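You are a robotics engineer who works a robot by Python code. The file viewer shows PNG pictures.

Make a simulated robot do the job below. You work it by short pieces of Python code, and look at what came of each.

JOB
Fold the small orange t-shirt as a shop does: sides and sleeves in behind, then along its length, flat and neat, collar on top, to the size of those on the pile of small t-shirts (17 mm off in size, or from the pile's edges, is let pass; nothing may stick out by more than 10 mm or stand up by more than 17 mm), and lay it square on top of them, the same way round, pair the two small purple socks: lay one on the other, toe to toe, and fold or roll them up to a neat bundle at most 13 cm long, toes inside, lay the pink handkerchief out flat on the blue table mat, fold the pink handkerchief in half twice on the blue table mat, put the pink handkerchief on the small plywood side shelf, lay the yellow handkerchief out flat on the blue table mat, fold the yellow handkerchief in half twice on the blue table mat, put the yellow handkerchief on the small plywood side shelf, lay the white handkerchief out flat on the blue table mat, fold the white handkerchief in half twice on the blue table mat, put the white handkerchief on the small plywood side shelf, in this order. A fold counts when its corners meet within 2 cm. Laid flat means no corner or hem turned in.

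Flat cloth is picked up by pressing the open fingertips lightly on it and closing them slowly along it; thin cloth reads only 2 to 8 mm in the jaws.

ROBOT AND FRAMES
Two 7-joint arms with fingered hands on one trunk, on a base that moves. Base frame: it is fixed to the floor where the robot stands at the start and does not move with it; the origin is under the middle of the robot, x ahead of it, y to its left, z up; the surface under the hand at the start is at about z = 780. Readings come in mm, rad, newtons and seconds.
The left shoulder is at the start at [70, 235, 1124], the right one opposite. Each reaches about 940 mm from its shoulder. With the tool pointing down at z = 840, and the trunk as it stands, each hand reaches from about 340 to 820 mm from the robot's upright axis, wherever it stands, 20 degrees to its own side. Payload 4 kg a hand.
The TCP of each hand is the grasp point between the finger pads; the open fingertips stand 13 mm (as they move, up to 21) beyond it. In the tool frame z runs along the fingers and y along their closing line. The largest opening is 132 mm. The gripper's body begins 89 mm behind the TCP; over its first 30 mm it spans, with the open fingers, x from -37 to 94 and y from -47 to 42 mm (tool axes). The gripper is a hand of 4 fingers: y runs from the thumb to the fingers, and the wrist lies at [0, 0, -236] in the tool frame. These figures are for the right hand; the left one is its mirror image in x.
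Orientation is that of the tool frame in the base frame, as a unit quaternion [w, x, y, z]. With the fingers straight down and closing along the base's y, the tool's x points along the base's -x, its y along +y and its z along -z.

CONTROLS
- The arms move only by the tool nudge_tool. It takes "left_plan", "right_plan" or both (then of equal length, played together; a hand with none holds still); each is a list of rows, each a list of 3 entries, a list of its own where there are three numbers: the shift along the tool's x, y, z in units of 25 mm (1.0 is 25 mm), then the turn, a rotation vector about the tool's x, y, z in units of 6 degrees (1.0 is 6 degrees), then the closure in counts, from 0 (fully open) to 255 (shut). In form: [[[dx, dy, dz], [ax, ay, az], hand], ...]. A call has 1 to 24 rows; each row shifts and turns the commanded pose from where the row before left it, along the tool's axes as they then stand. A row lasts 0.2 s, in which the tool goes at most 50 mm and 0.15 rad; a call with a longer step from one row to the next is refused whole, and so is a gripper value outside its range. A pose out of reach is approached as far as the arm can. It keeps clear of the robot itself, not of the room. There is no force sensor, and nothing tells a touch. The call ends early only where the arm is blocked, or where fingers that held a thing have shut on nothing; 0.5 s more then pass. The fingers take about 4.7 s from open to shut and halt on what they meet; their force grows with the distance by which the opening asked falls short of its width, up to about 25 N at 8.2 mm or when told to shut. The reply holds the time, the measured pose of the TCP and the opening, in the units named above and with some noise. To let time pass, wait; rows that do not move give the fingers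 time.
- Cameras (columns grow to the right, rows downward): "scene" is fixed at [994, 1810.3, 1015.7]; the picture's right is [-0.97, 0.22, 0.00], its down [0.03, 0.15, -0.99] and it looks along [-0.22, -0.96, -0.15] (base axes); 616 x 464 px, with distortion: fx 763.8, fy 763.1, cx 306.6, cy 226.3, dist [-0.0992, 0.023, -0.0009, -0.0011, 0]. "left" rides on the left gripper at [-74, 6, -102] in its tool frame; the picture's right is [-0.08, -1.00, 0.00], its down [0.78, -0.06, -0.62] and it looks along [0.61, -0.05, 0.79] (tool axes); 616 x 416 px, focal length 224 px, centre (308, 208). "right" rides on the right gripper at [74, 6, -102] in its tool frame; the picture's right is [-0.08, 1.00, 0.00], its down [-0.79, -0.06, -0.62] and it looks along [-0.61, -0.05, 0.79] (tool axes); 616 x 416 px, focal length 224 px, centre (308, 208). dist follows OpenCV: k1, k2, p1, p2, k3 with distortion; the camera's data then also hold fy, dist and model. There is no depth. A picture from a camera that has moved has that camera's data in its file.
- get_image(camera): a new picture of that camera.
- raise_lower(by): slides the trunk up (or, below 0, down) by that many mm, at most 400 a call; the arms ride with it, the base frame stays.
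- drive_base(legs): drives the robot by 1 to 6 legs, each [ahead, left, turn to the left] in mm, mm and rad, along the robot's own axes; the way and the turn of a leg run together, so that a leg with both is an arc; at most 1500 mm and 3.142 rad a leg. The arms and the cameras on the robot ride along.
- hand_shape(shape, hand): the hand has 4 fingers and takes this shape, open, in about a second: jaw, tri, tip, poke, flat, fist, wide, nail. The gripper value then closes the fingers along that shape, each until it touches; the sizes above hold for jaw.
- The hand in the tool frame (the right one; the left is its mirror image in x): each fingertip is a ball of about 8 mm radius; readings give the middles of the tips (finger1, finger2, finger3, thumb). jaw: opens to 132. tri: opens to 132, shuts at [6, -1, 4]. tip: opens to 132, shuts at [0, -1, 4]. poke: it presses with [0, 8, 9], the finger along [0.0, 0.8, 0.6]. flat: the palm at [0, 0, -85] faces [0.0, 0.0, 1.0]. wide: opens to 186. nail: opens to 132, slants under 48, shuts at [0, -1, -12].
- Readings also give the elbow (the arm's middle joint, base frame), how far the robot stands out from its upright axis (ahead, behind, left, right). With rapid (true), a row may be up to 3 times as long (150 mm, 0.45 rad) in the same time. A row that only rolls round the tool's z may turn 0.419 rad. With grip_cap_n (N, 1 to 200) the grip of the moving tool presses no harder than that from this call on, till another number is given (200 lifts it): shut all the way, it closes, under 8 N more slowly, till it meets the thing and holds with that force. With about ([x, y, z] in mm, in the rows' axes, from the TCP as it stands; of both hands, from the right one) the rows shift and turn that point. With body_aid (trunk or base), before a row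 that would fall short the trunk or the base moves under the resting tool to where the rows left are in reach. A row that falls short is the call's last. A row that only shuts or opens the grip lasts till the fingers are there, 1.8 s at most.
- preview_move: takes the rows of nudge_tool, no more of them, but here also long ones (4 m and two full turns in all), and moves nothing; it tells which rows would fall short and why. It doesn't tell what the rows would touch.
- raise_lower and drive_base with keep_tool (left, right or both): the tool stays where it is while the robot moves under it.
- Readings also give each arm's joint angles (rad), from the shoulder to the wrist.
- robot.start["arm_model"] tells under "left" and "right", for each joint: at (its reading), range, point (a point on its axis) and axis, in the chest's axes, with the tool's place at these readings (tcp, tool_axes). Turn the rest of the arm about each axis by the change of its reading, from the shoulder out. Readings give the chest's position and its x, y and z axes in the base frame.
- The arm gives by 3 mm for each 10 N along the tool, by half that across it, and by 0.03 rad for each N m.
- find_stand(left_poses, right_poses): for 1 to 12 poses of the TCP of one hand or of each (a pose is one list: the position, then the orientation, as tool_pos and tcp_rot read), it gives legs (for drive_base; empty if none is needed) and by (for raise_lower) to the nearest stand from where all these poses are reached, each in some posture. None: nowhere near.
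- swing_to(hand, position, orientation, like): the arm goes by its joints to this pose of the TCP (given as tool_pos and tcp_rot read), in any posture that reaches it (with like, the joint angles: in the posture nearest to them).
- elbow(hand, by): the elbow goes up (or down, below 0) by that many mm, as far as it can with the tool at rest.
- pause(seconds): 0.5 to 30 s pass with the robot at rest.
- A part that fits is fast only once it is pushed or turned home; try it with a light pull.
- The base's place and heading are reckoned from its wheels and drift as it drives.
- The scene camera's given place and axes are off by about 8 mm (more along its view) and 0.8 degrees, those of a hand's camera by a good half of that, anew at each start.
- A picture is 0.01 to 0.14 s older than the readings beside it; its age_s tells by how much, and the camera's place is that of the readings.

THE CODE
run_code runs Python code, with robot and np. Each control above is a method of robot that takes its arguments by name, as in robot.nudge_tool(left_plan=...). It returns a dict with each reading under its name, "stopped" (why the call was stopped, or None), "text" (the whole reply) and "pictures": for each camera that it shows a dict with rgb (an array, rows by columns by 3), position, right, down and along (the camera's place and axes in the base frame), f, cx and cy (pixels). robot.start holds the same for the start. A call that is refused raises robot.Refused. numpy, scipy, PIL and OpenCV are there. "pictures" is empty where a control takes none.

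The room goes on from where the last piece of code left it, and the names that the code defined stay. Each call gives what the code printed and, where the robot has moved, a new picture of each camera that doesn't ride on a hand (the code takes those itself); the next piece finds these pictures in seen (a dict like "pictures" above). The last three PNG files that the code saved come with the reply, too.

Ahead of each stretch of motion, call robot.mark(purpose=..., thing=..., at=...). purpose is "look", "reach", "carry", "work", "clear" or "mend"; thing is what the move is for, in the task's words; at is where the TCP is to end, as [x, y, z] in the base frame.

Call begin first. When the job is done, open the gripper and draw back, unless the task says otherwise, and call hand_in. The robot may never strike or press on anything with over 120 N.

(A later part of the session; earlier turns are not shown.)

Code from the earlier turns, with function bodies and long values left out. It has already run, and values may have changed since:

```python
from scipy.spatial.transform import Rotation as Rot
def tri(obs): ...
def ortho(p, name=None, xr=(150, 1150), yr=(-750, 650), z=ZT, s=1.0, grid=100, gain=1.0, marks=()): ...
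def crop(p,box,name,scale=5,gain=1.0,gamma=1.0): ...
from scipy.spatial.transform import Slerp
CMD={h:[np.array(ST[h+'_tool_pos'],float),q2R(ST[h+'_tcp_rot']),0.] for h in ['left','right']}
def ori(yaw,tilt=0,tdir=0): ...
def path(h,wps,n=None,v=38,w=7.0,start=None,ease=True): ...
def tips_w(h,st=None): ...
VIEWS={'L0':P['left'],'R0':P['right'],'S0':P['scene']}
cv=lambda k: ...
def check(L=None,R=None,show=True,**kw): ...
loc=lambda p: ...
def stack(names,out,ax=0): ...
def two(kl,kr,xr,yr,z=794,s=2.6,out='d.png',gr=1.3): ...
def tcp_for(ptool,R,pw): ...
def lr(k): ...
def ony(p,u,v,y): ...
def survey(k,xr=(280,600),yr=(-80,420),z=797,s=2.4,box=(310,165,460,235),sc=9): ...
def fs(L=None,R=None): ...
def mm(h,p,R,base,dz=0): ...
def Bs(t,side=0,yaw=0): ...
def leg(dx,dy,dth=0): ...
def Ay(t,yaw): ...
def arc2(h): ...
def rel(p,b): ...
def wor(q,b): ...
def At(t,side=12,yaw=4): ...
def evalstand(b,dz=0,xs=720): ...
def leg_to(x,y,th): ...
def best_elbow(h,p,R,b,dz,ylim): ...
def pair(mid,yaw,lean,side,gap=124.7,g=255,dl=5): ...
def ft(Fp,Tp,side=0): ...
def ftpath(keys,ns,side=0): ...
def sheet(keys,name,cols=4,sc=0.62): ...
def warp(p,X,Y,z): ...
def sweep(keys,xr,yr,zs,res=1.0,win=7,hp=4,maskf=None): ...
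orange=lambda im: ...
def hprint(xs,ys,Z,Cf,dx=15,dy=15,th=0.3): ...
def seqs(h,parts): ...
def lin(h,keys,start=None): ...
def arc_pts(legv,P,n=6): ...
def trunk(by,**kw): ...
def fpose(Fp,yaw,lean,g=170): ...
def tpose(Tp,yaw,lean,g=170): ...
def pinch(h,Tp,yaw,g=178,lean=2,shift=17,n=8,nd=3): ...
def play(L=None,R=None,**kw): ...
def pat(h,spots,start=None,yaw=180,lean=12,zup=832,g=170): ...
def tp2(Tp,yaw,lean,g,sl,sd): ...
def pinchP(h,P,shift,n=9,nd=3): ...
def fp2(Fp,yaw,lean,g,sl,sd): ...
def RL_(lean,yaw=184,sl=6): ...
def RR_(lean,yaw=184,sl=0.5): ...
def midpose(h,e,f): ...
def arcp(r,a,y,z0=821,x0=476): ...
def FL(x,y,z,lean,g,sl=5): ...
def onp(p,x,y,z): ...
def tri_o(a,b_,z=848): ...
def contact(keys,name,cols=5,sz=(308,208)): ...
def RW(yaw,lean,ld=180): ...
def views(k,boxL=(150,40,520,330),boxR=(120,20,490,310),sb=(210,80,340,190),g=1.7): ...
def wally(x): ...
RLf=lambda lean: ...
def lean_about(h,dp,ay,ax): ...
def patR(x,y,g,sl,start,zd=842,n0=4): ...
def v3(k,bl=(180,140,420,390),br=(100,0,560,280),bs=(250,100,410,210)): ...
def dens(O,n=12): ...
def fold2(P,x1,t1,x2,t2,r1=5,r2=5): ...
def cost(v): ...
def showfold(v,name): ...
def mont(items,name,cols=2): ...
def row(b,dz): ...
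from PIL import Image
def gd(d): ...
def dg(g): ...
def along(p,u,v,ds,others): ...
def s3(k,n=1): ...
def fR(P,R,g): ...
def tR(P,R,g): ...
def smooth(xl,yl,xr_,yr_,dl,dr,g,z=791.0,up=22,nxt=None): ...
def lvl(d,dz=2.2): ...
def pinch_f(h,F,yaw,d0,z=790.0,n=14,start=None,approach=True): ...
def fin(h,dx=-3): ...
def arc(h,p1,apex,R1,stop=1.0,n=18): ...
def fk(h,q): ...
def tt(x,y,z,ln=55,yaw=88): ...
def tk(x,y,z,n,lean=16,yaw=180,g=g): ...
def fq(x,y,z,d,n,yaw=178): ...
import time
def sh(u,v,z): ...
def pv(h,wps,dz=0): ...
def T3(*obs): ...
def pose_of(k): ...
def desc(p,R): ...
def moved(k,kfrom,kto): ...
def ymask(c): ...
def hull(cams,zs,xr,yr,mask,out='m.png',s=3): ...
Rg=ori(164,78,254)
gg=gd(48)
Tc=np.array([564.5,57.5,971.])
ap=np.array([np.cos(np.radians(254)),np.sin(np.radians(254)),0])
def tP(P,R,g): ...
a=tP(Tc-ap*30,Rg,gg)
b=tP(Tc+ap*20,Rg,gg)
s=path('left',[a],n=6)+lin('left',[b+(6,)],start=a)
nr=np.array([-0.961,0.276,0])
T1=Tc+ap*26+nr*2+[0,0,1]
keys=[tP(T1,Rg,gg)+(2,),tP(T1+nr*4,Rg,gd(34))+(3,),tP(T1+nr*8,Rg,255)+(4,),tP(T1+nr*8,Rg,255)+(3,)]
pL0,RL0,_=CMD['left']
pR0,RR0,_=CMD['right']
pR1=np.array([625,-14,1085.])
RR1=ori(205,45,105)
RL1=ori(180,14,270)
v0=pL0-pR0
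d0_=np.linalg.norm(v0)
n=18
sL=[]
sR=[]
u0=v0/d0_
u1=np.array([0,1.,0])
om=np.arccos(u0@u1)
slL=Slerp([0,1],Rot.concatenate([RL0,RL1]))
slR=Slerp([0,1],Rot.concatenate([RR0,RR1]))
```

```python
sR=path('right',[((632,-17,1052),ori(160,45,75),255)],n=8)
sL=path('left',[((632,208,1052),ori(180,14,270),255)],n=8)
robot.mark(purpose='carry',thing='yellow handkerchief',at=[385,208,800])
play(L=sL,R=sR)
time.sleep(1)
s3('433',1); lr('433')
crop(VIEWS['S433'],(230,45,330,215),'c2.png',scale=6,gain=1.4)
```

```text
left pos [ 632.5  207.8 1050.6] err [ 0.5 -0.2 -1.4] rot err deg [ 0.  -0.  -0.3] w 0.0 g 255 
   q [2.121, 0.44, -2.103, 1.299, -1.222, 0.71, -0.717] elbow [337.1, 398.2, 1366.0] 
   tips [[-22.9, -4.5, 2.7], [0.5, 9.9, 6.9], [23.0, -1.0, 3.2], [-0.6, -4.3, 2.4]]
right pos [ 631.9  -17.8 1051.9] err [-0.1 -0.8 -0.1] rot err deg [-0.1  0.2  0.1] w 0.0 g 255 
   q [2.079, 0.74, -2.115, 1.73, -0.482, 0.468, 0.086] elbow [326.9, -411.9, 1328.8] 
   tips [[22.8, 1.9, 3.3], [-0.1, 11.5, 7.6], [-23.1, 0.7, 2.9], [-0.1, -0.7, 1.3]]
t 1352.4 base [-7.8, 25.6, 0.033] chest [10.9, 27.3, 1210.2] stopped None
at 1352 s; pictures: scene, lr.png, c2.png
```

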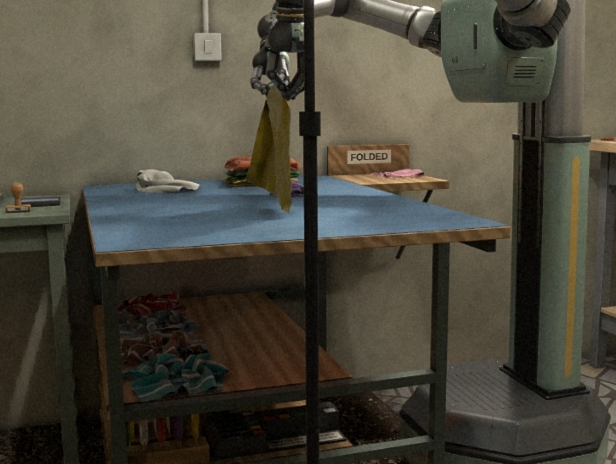

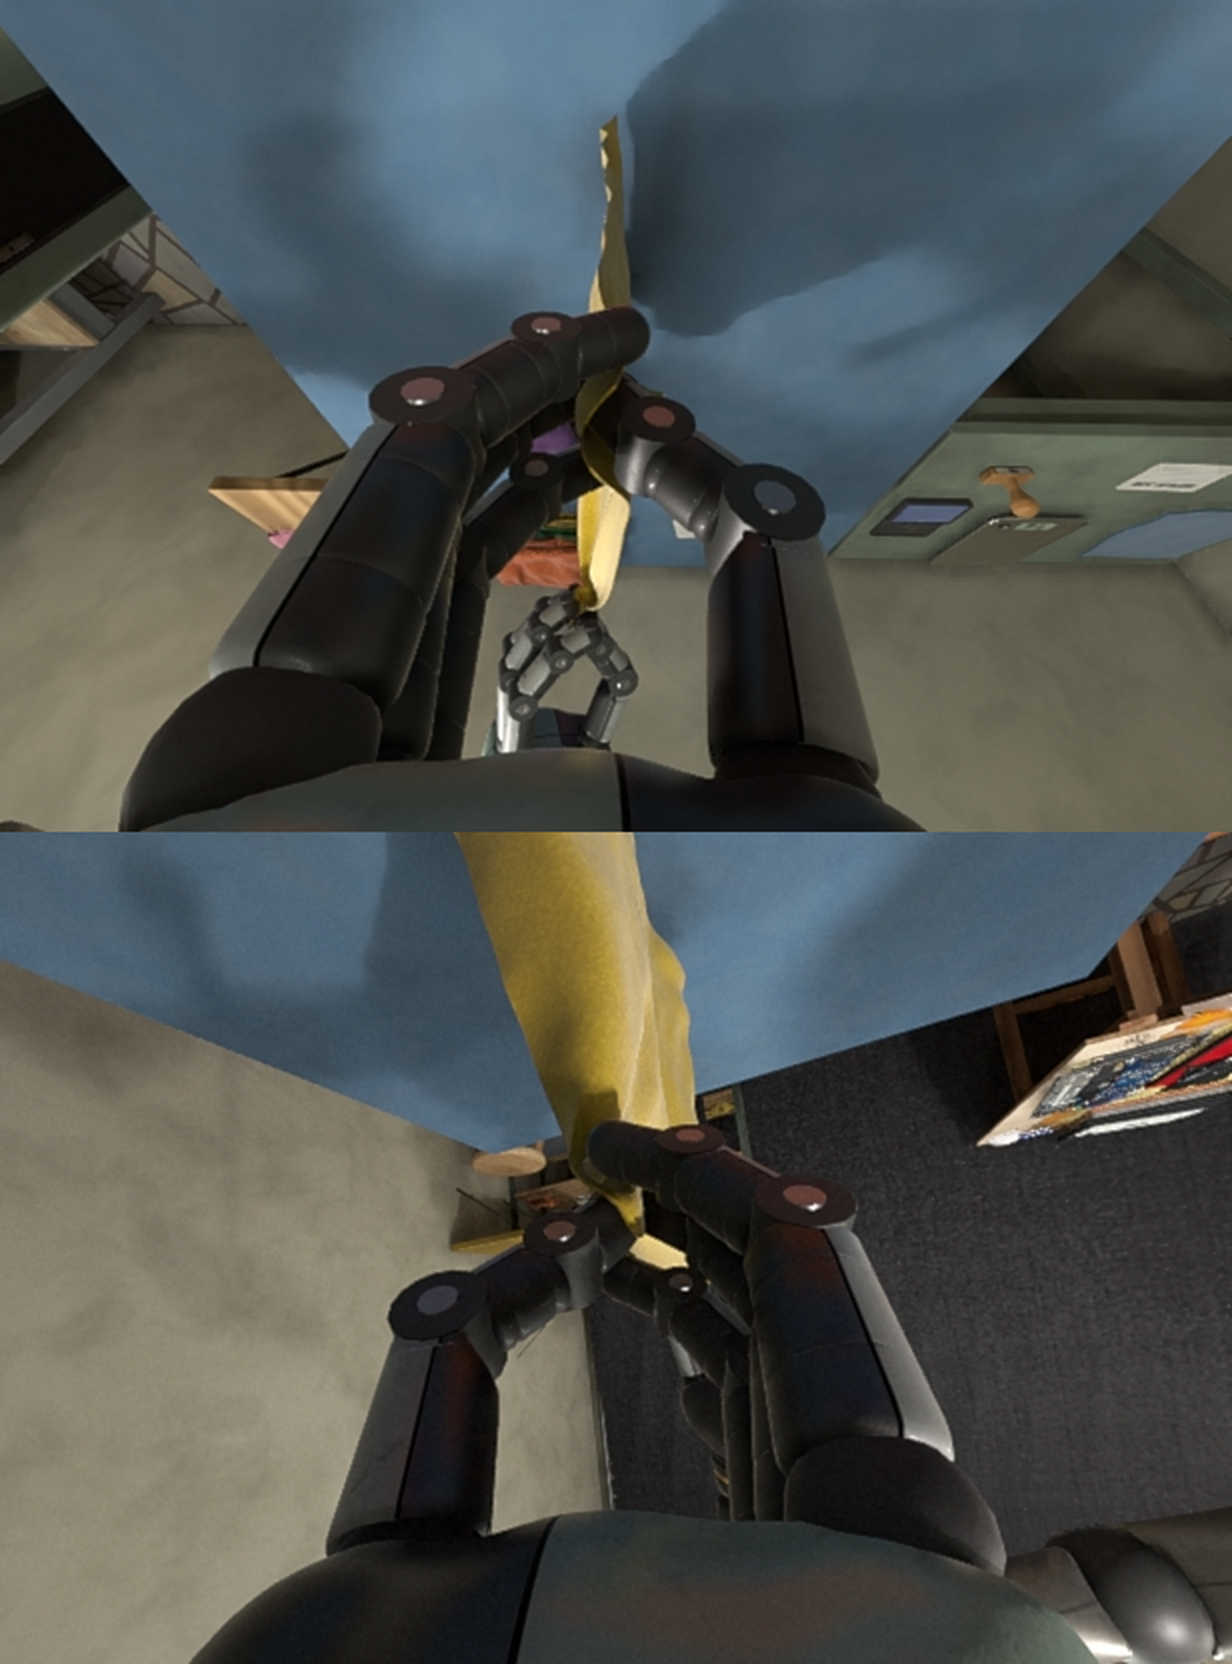

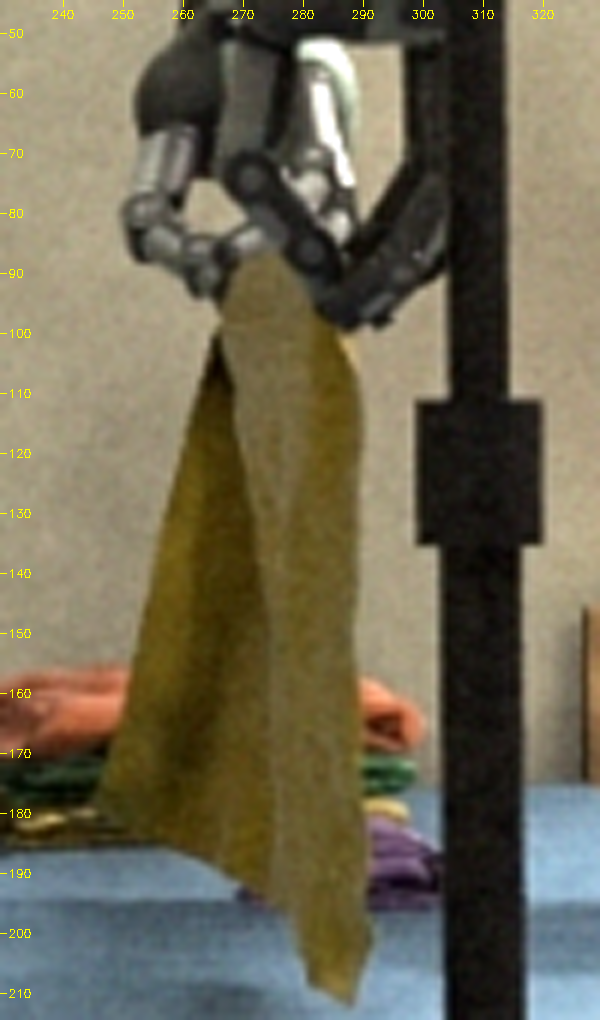

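```python
pr=[(590,1020),(520,950),(450,878),(400,828),(374,803)]
RRs=[ori(162,42,77),ori(168,34,80),ori(176,24,86),ori(184,12,90),ori(188,4,90)]
RLs=[ori(180,13,270),ori(180,11,270),ori(180,8,270),ori(178,4,270),ori(176,1,270)]
sR=path('right',[((x,-17,z),R,255) for (x,z),R in zip(pr,RRs)],n=18)
sL=[(np.array([p[0],208,p[2]]),q[1],255) for (p,_,_),q in zip(sR,path('left',[((x,208,z),R,255) for (x,z),R in zip(pr,RLs)],n=18))]
play(L=sL,R=sR)
s3('434',2); lr('434')
two('L434','R434',(330,680),(-80,280),z=786,s=2.0)
```

```text
left pos [372.8 209.  801.3] err [-1.2  1.  -1.7] rot err deg [-0.2 -0.  -0.1] w 0.0 g 255 
   q [1.787, 0.637, -2.189, 2.253, -1.058, -0.169, -0.159] elbow [339.8, 461.1, 1255.1] 
   tips [[-22.9, -4.5, 2.7], [0.5, 9.9, 6.9], [23.0, -1.0, 3.2], [0.1, -3.7, 3.3]]
right pos [374.  -17.1 802.8] err [ 0.  -0.1 -0.2] rot err deg [-0.1  0.1  0.1] w 0.0 g 255 
   q [1.841, 0.274, -2.21, 2.175, -0.895, -0.108, 0.105] elbow [407.0, -264.0, 1283.1] 
   tips [[22.8, 1.9, 3.3], [-0.1, 11.5, 7.6], [-23.1, 0.7, 2.9], [-0.1, -0.7, 1.3]]
t 1356.3 base [-7.8, 25.6, 0.033] chest [9.9, 28.1, 1210.5] stopped None
at 1356 s; pictures: scene, _a.png, _b.png, d.png
```

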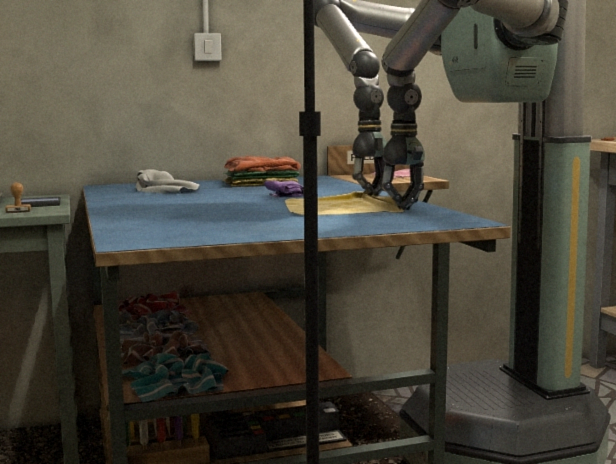

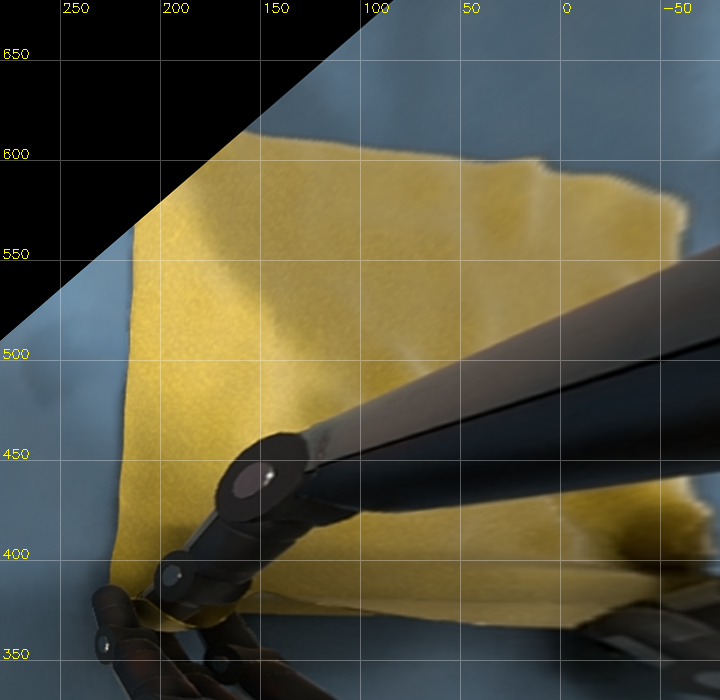

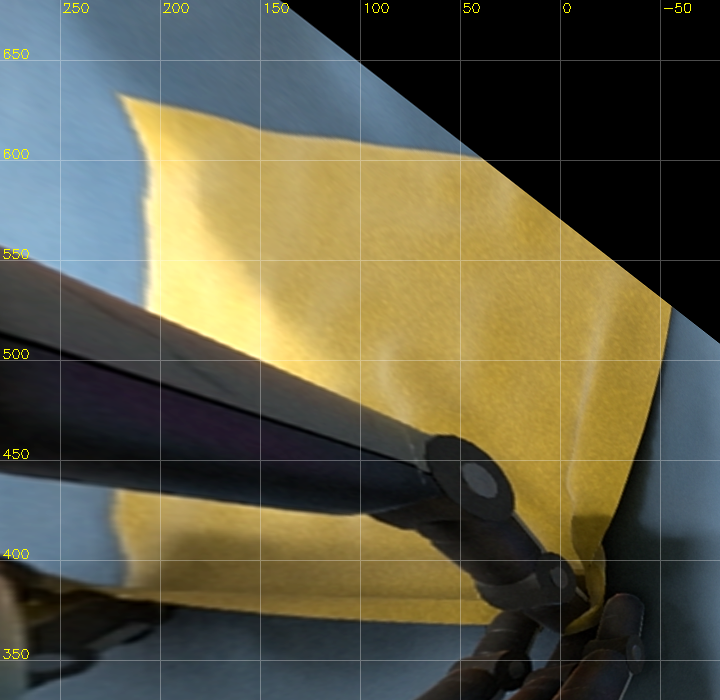

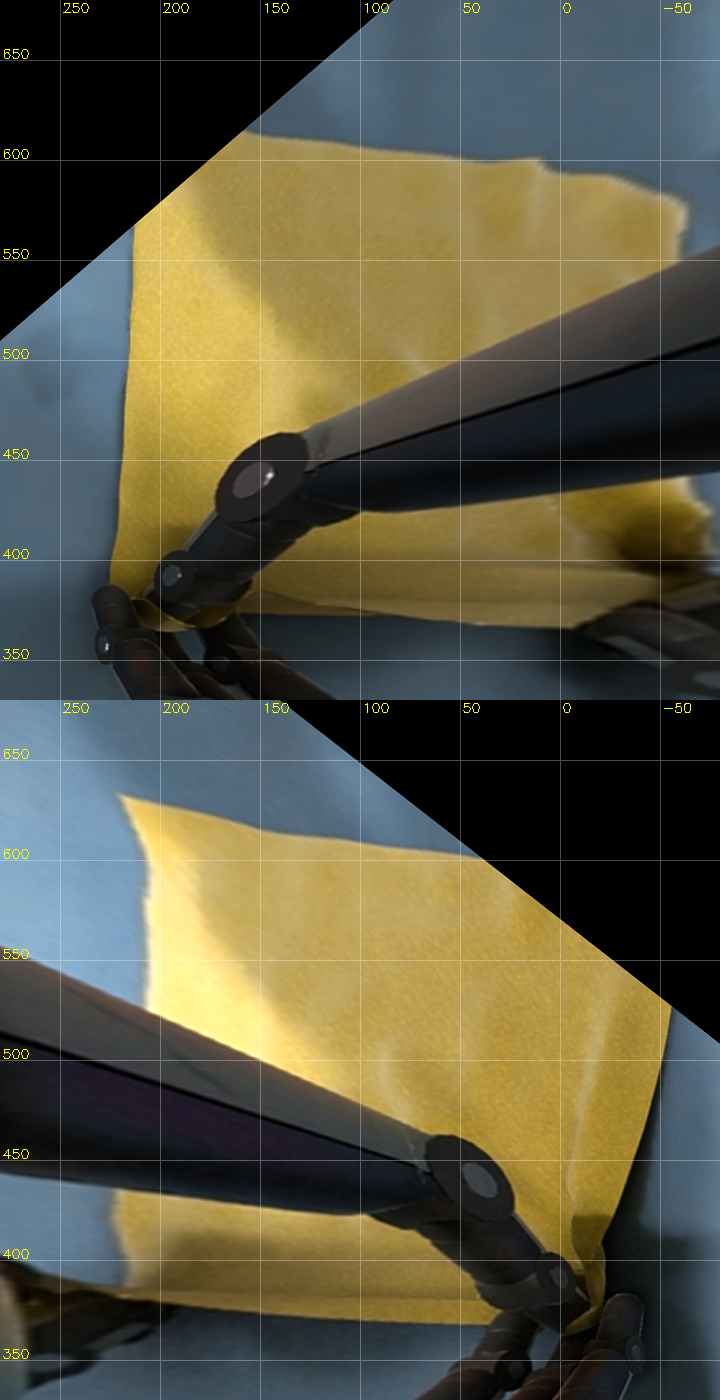

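```python
lr('434')
crop(VIEWS['S434'],(280,175,430,225),'c2.png',scale=8,gain=1.4)
```

```text
at 1356 s; pictures: lr.png, c2.png
```

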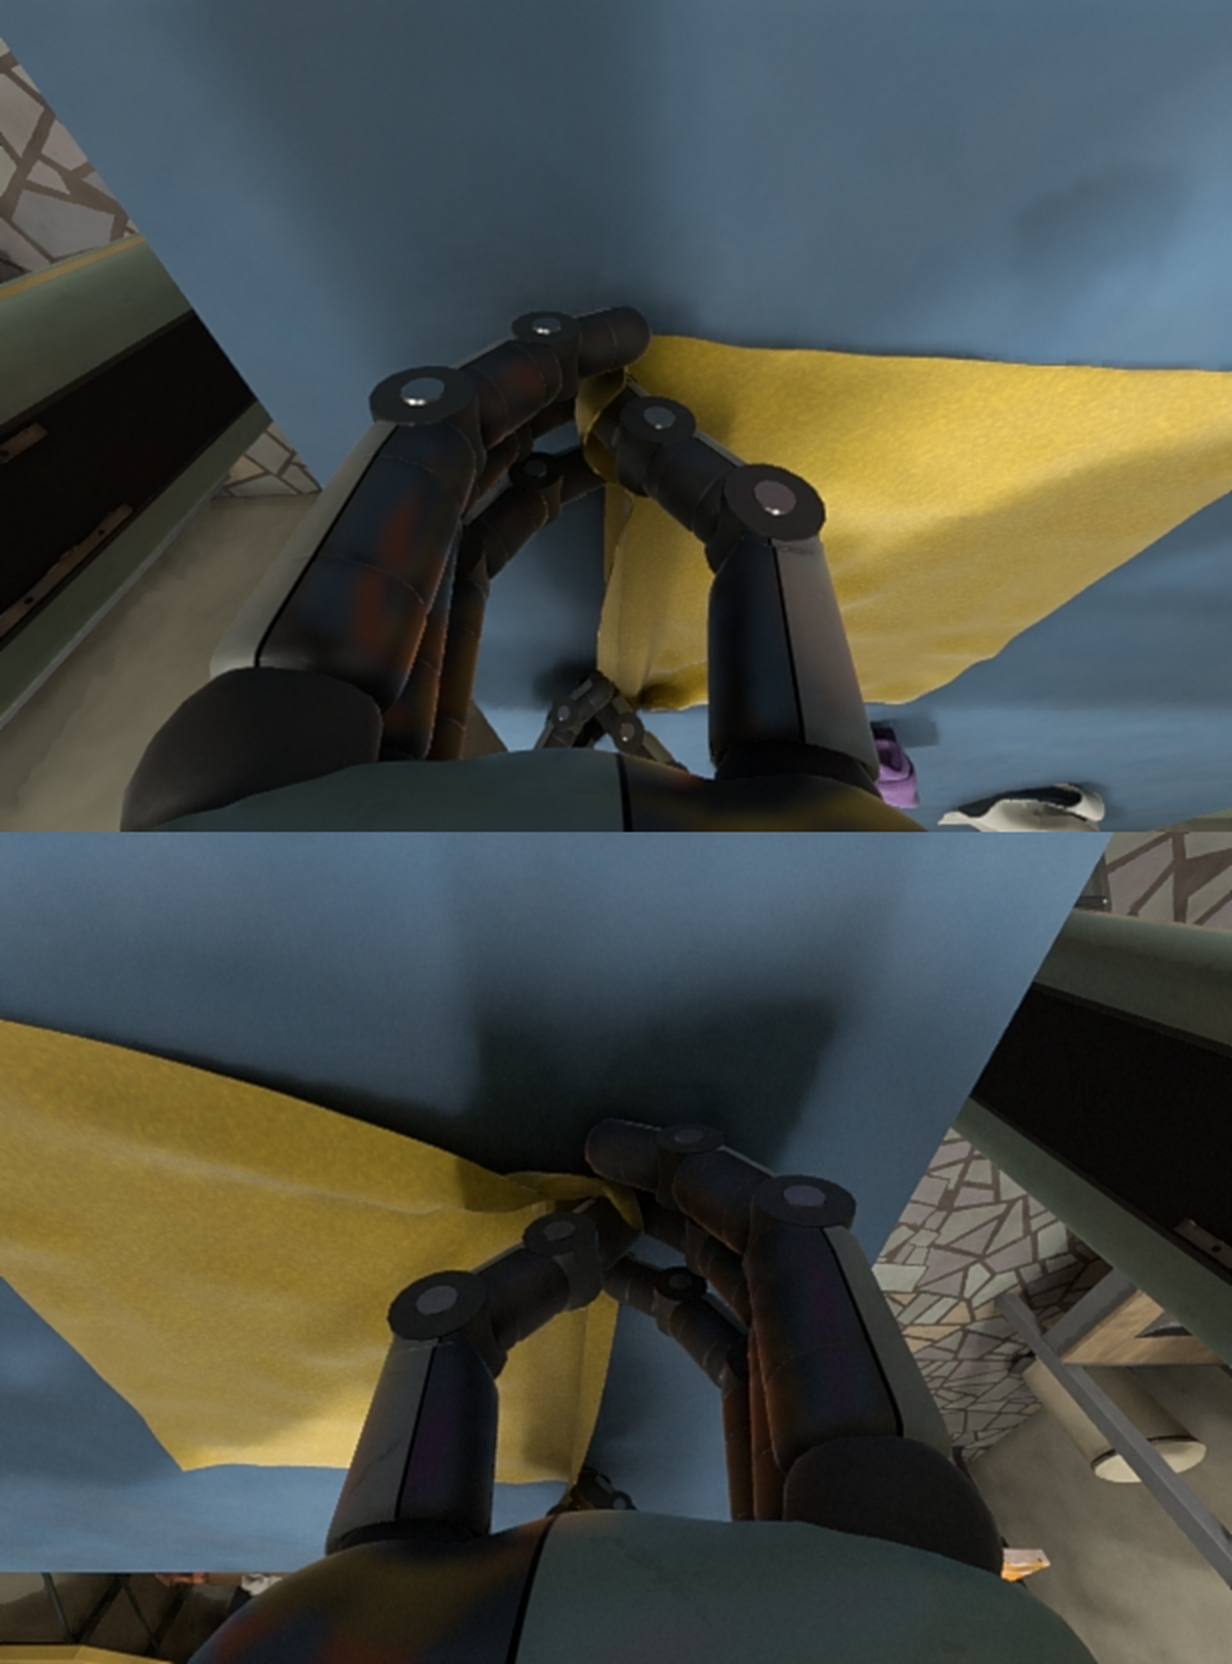

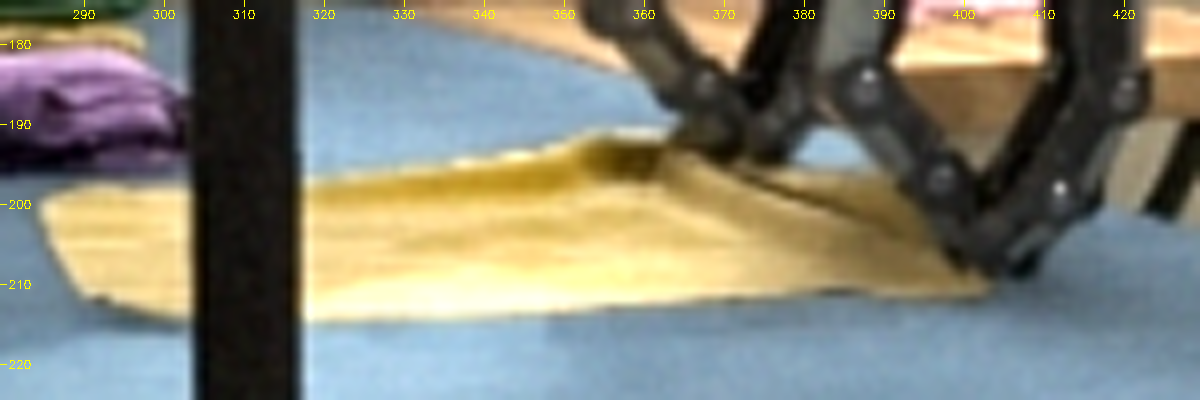

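```python
tl=tips_w('left')[3]; tr=tips_w('right')[3]; print(tl,tr)
out=[]
for h,T,yaw,end in (('left',(379,208.5,798.5),176,(455,205,905)),('right',(377,-17,799),188,(455,-25,905))):
    keys=[tpose(T,yaw,2,gd(d))+(2,) for d in (24,36,48,60)]
    s=lin(h,keys); s+=path(h,[(s[-1][0]+[4,0,30],ori(yaw),gd(62)),(end,ori(180),gd(66))],n=8,start=s[-1]); out.append(s)
robot.mark(purpose='clear',thing='yellow handkerchief',at=[455,205,905])
play(L=out[0],R=out[1])
s3('435',2); lr('435')
crop(VIEWS['S435'],(280,175,430,225),'c2.png',scale=8,gain=1.4)
ortho(cv('L435'),'_a.png',z=786,xr=(330,680),yr=(-100,260),s=2,grid=50); ortho(cv('R435'),'_b.png',z=786,xr=(330,680),yr=(-100,260),s=2,grid=50)
Image.fromarray(np.hstack([np.array(Image.open('_a.png')),np.array(Image.open('_b.png'))])).save('d.png'); lr('435'); crop(VIEWS['S435'],(280,175,430,225),'c2.png',scale=8,gain=1.4)
```

```text
[376.5 208.6 798. ] [374.7 -16.8 801.5]
left pos [455.3 206.3 903.9] err [ 0.3  1.3 -1.1] rot err deg [ 0.1 -0.1  0.1] w 46.9 g 162.27272727272728 
   q [1.986, 0.609, -2.059, 2.084, -1.197, 0.162, -0.178] elbow [330.0, 450.0, 1318.1] 
   tips [[-22.7, 31.9, 5.3], [0.2, 32.1, 5.5], [22.3, 32.0, 5.3], [-0.1, -33.1, 2.9]]
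right pos [455.5 -25.2 904.8] err [ 0.5 -0.2 -0.2] rot err deg [-0.1 -0.1  0. ] w 46.9 g 162.27272727272728 
   q [2.044, 0.312, -2.101, 2.018, -1.049, 0.237, 0.113] elbow [383.0, -276.0, 1349.9] 
   tips [[23.2, 31.8, 5.1], [-1.0, 31.2, 5.2], [-23.9, 32.1, 6.0], [0.2, -32.9, 3.5]]
t 1360.0 base [-7.8, 25.6, 0.033] chest [10.1, 28.0, 1211.0] stopped None
at 1360 s; pictures: scene, d.png, lr.png, c2.png
```

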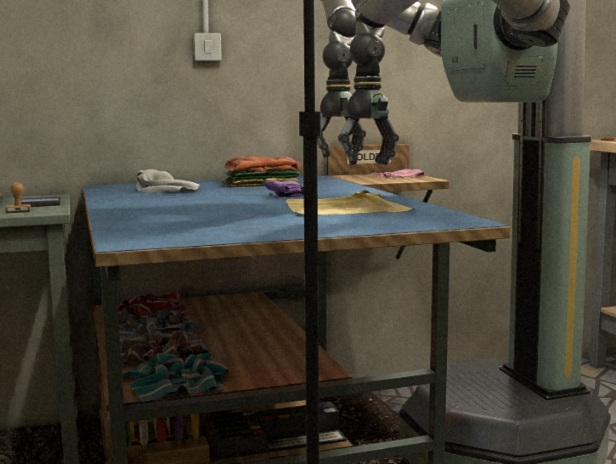

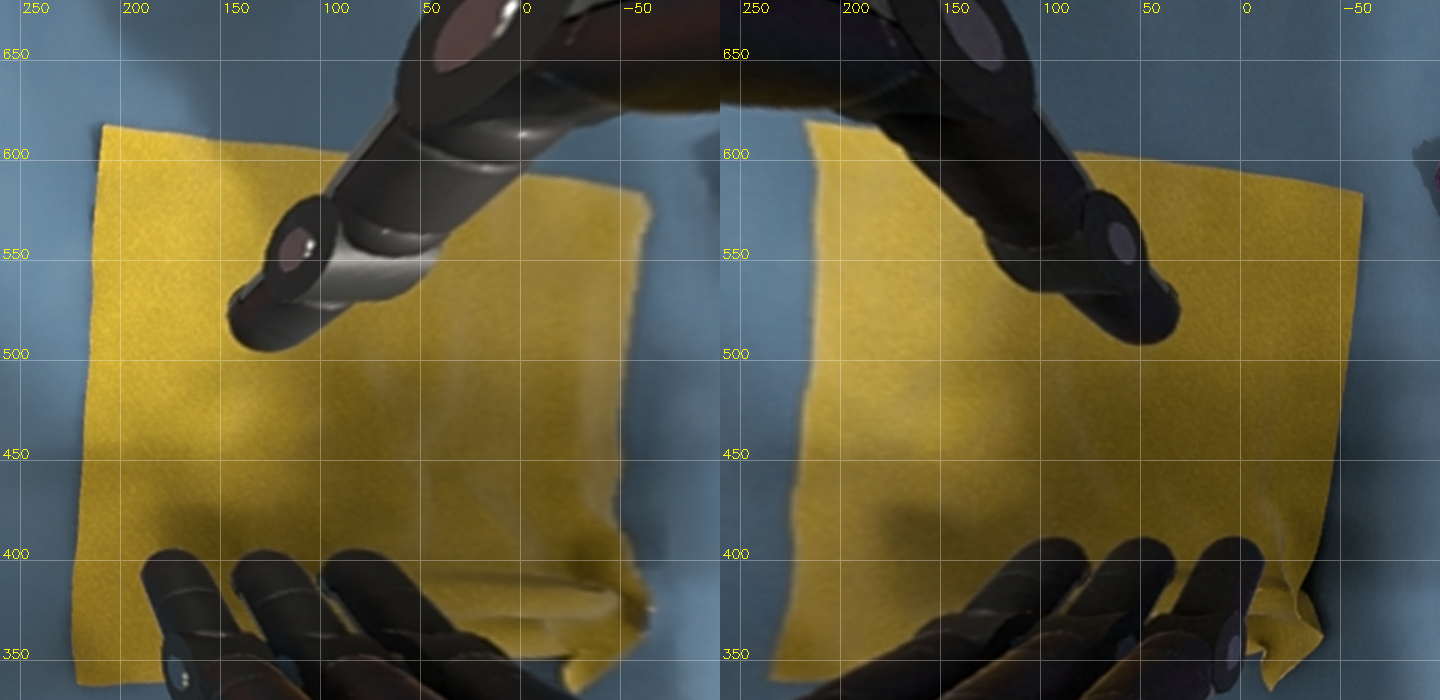

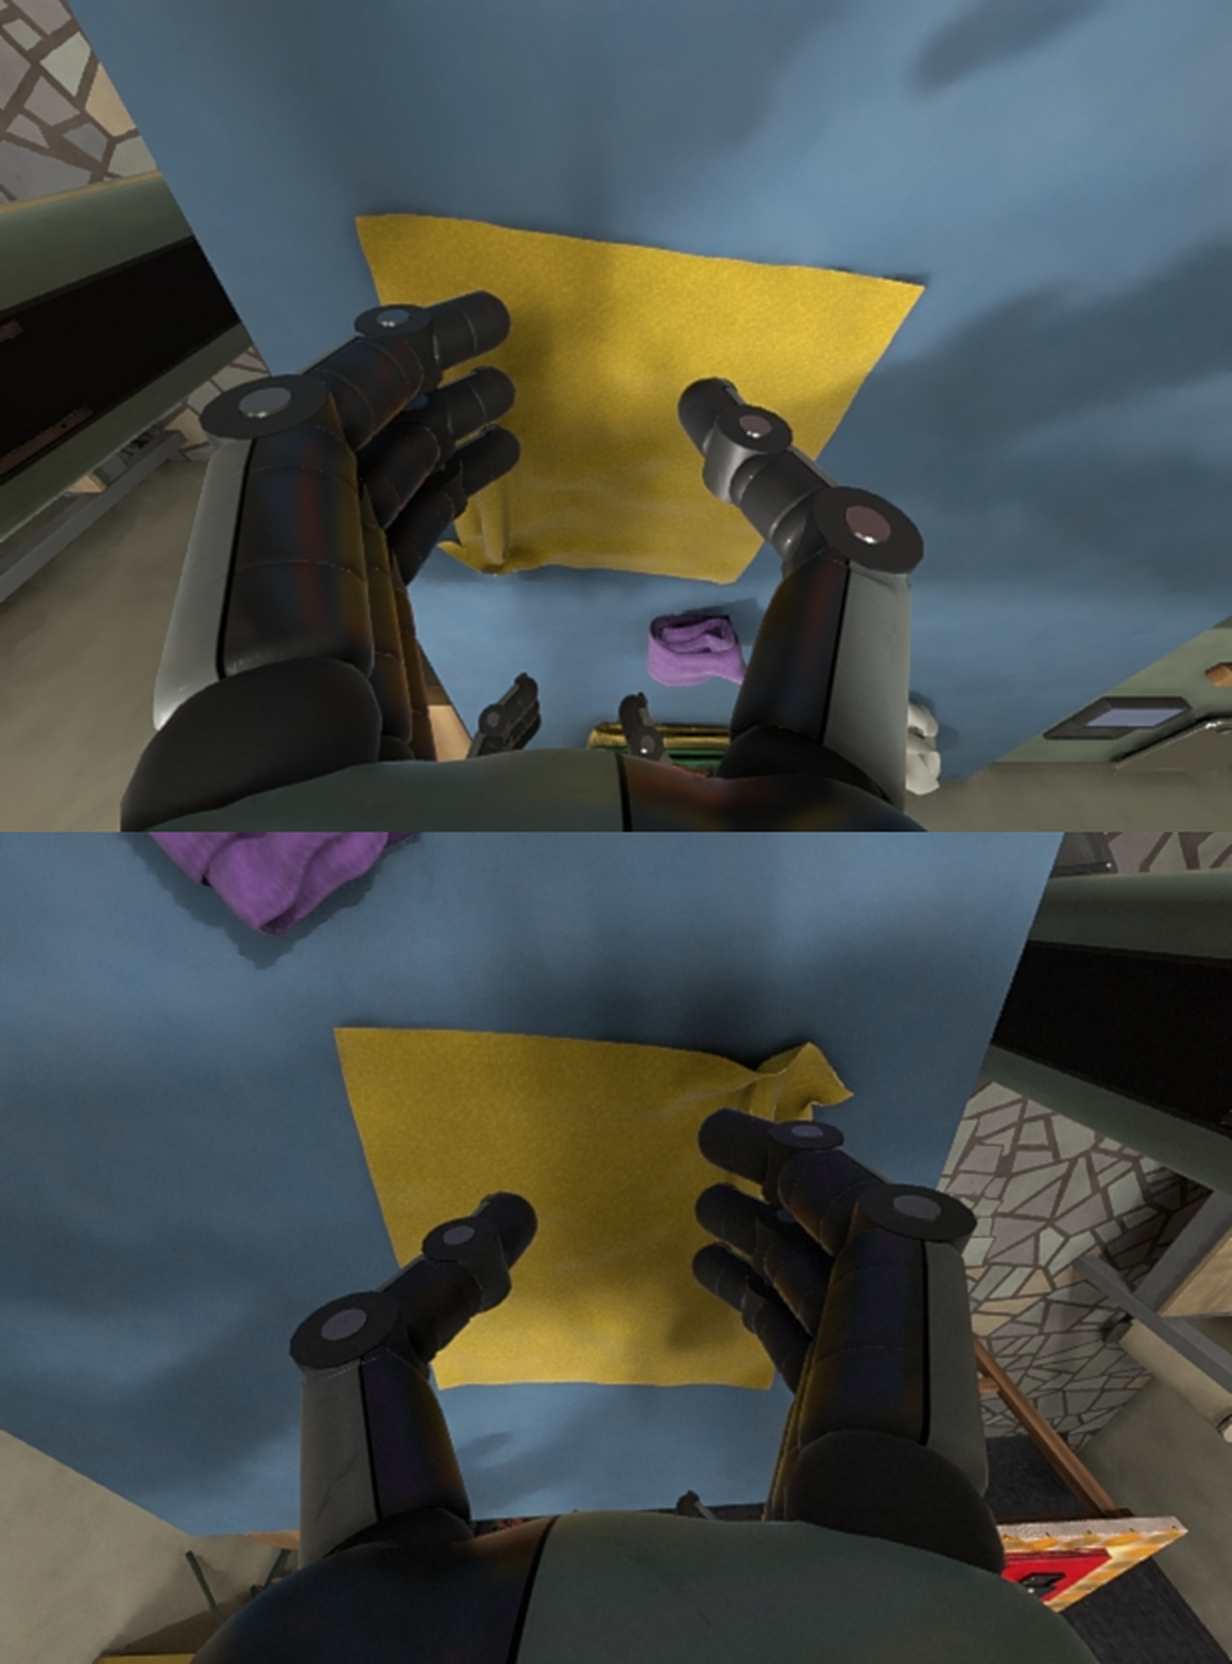

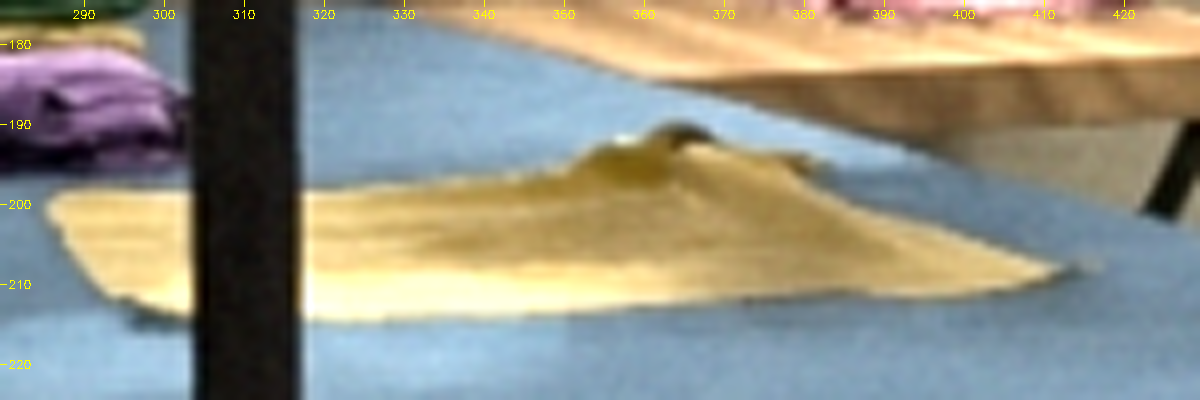

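```python
s3('435b',5)
crop(VIEWS['R435b'],(345,90,440,170),'c1.png',scale=12,gain=1.8)
crop(VIEWS['L435b'],(205,235,290,300),'c3.png',scale=12,gain=1.6)
R5=cv('R435b'); L5=cv('L435b'); S5=cv('S435b')
print('tip',tri([(R5,426.5,131.5),(L5,219,271)]),tri([(R5,426.5,131.5),(S5,383,196)]))
print('peak',tri([(R5,405,105),(L5,248,287)]),tri([(R5,405,105),(S5,366,190)]))
```

```text
tip (array([337.6, -16.6, 791.5]), [array([-0.6, -0.1]), array([-0.3,  0.1])]) (array([340.7, -17.6, 790. ]), [array([-4.1, -1.4]), array([ 1.4, -0.8])])
peak (array([374.9, -45.7, 801.2]), [array([-8.9, -0.1]), array([-4.6,  1.3])]) (array([374.3, -47.9, 803.8]), [array([-6.8, -2.1]), array([ 2.1, -1. ])])
at 1360 s; pictures: c1.png, c3.png
```

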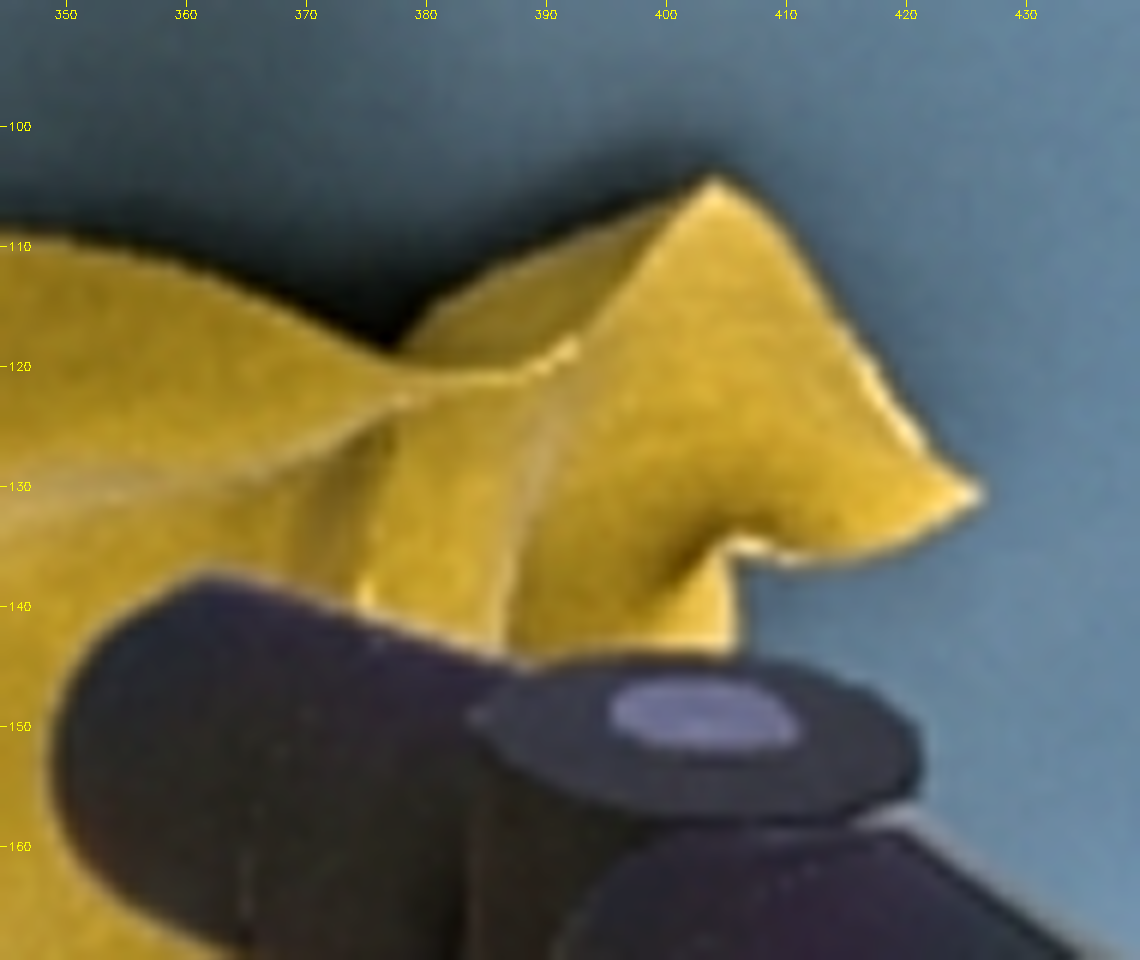

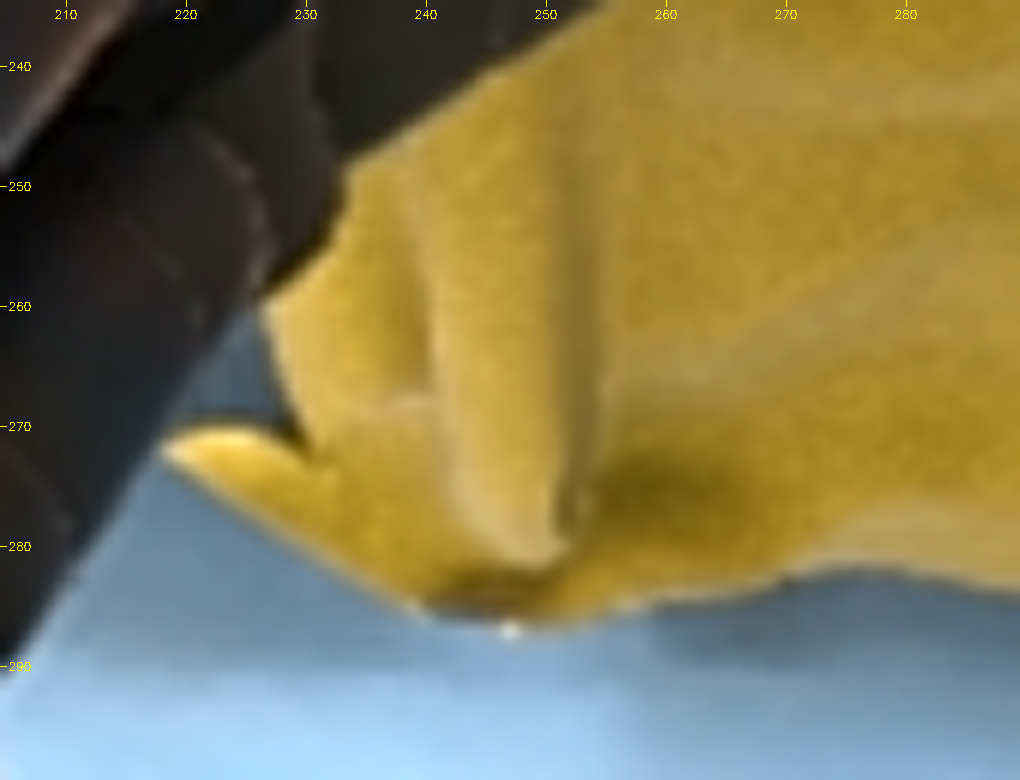

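```python
g_=gd(66); Y=200
a=tpose((350,-21,825),Y,12,g_)
s=path('right',[a],n=7)+lin('right',[tk(350,-21,802,2,12,Y,g_),tk(350,-21,791.8,2,12,Y,g_),tk(350,-21,791.8,1,12,Y,g_),tk(323,-42,791.8,6,12,Y,g_),tk(323,-42,791.8,2,12,Y,g_)],start=a)
print(check(R=s))
robot.mark(purpose='work',thing='yellow handkerchief',at=[float(v) for v in s[-1][0]])
play(R=s)
s3('436',2); lr('436')
crop(VIEWS['S436'],(280,175,430,225),'c2.png',scale=8,gain=1.4)
```

```text
every row is in reach
True
right pos [293.8 -52.5 803.4] err [1.  0.5 0.9] rot err deg [ 0.2 -0.5  0.1] w 46.2 g 162.27272727272728 
   q [1.836, 0.23, -2.217, 2.267, -0.953, 0.04, 0.017] elbow [410.1, -249.1, 1281.1] 
   tips [[23.2, 31.8, 5.1], [-1.0, 31.2, 5.2], [-23.9, 32.1, 6.0], [0.0, -31.4, 4.2]]
t 1364.5 base [-7.8, 25.6, 0.033] chest [9.9, 28.3, 1210.5] stopped None
at 1364 s; pictures: scene, lr.png, c2.png
```

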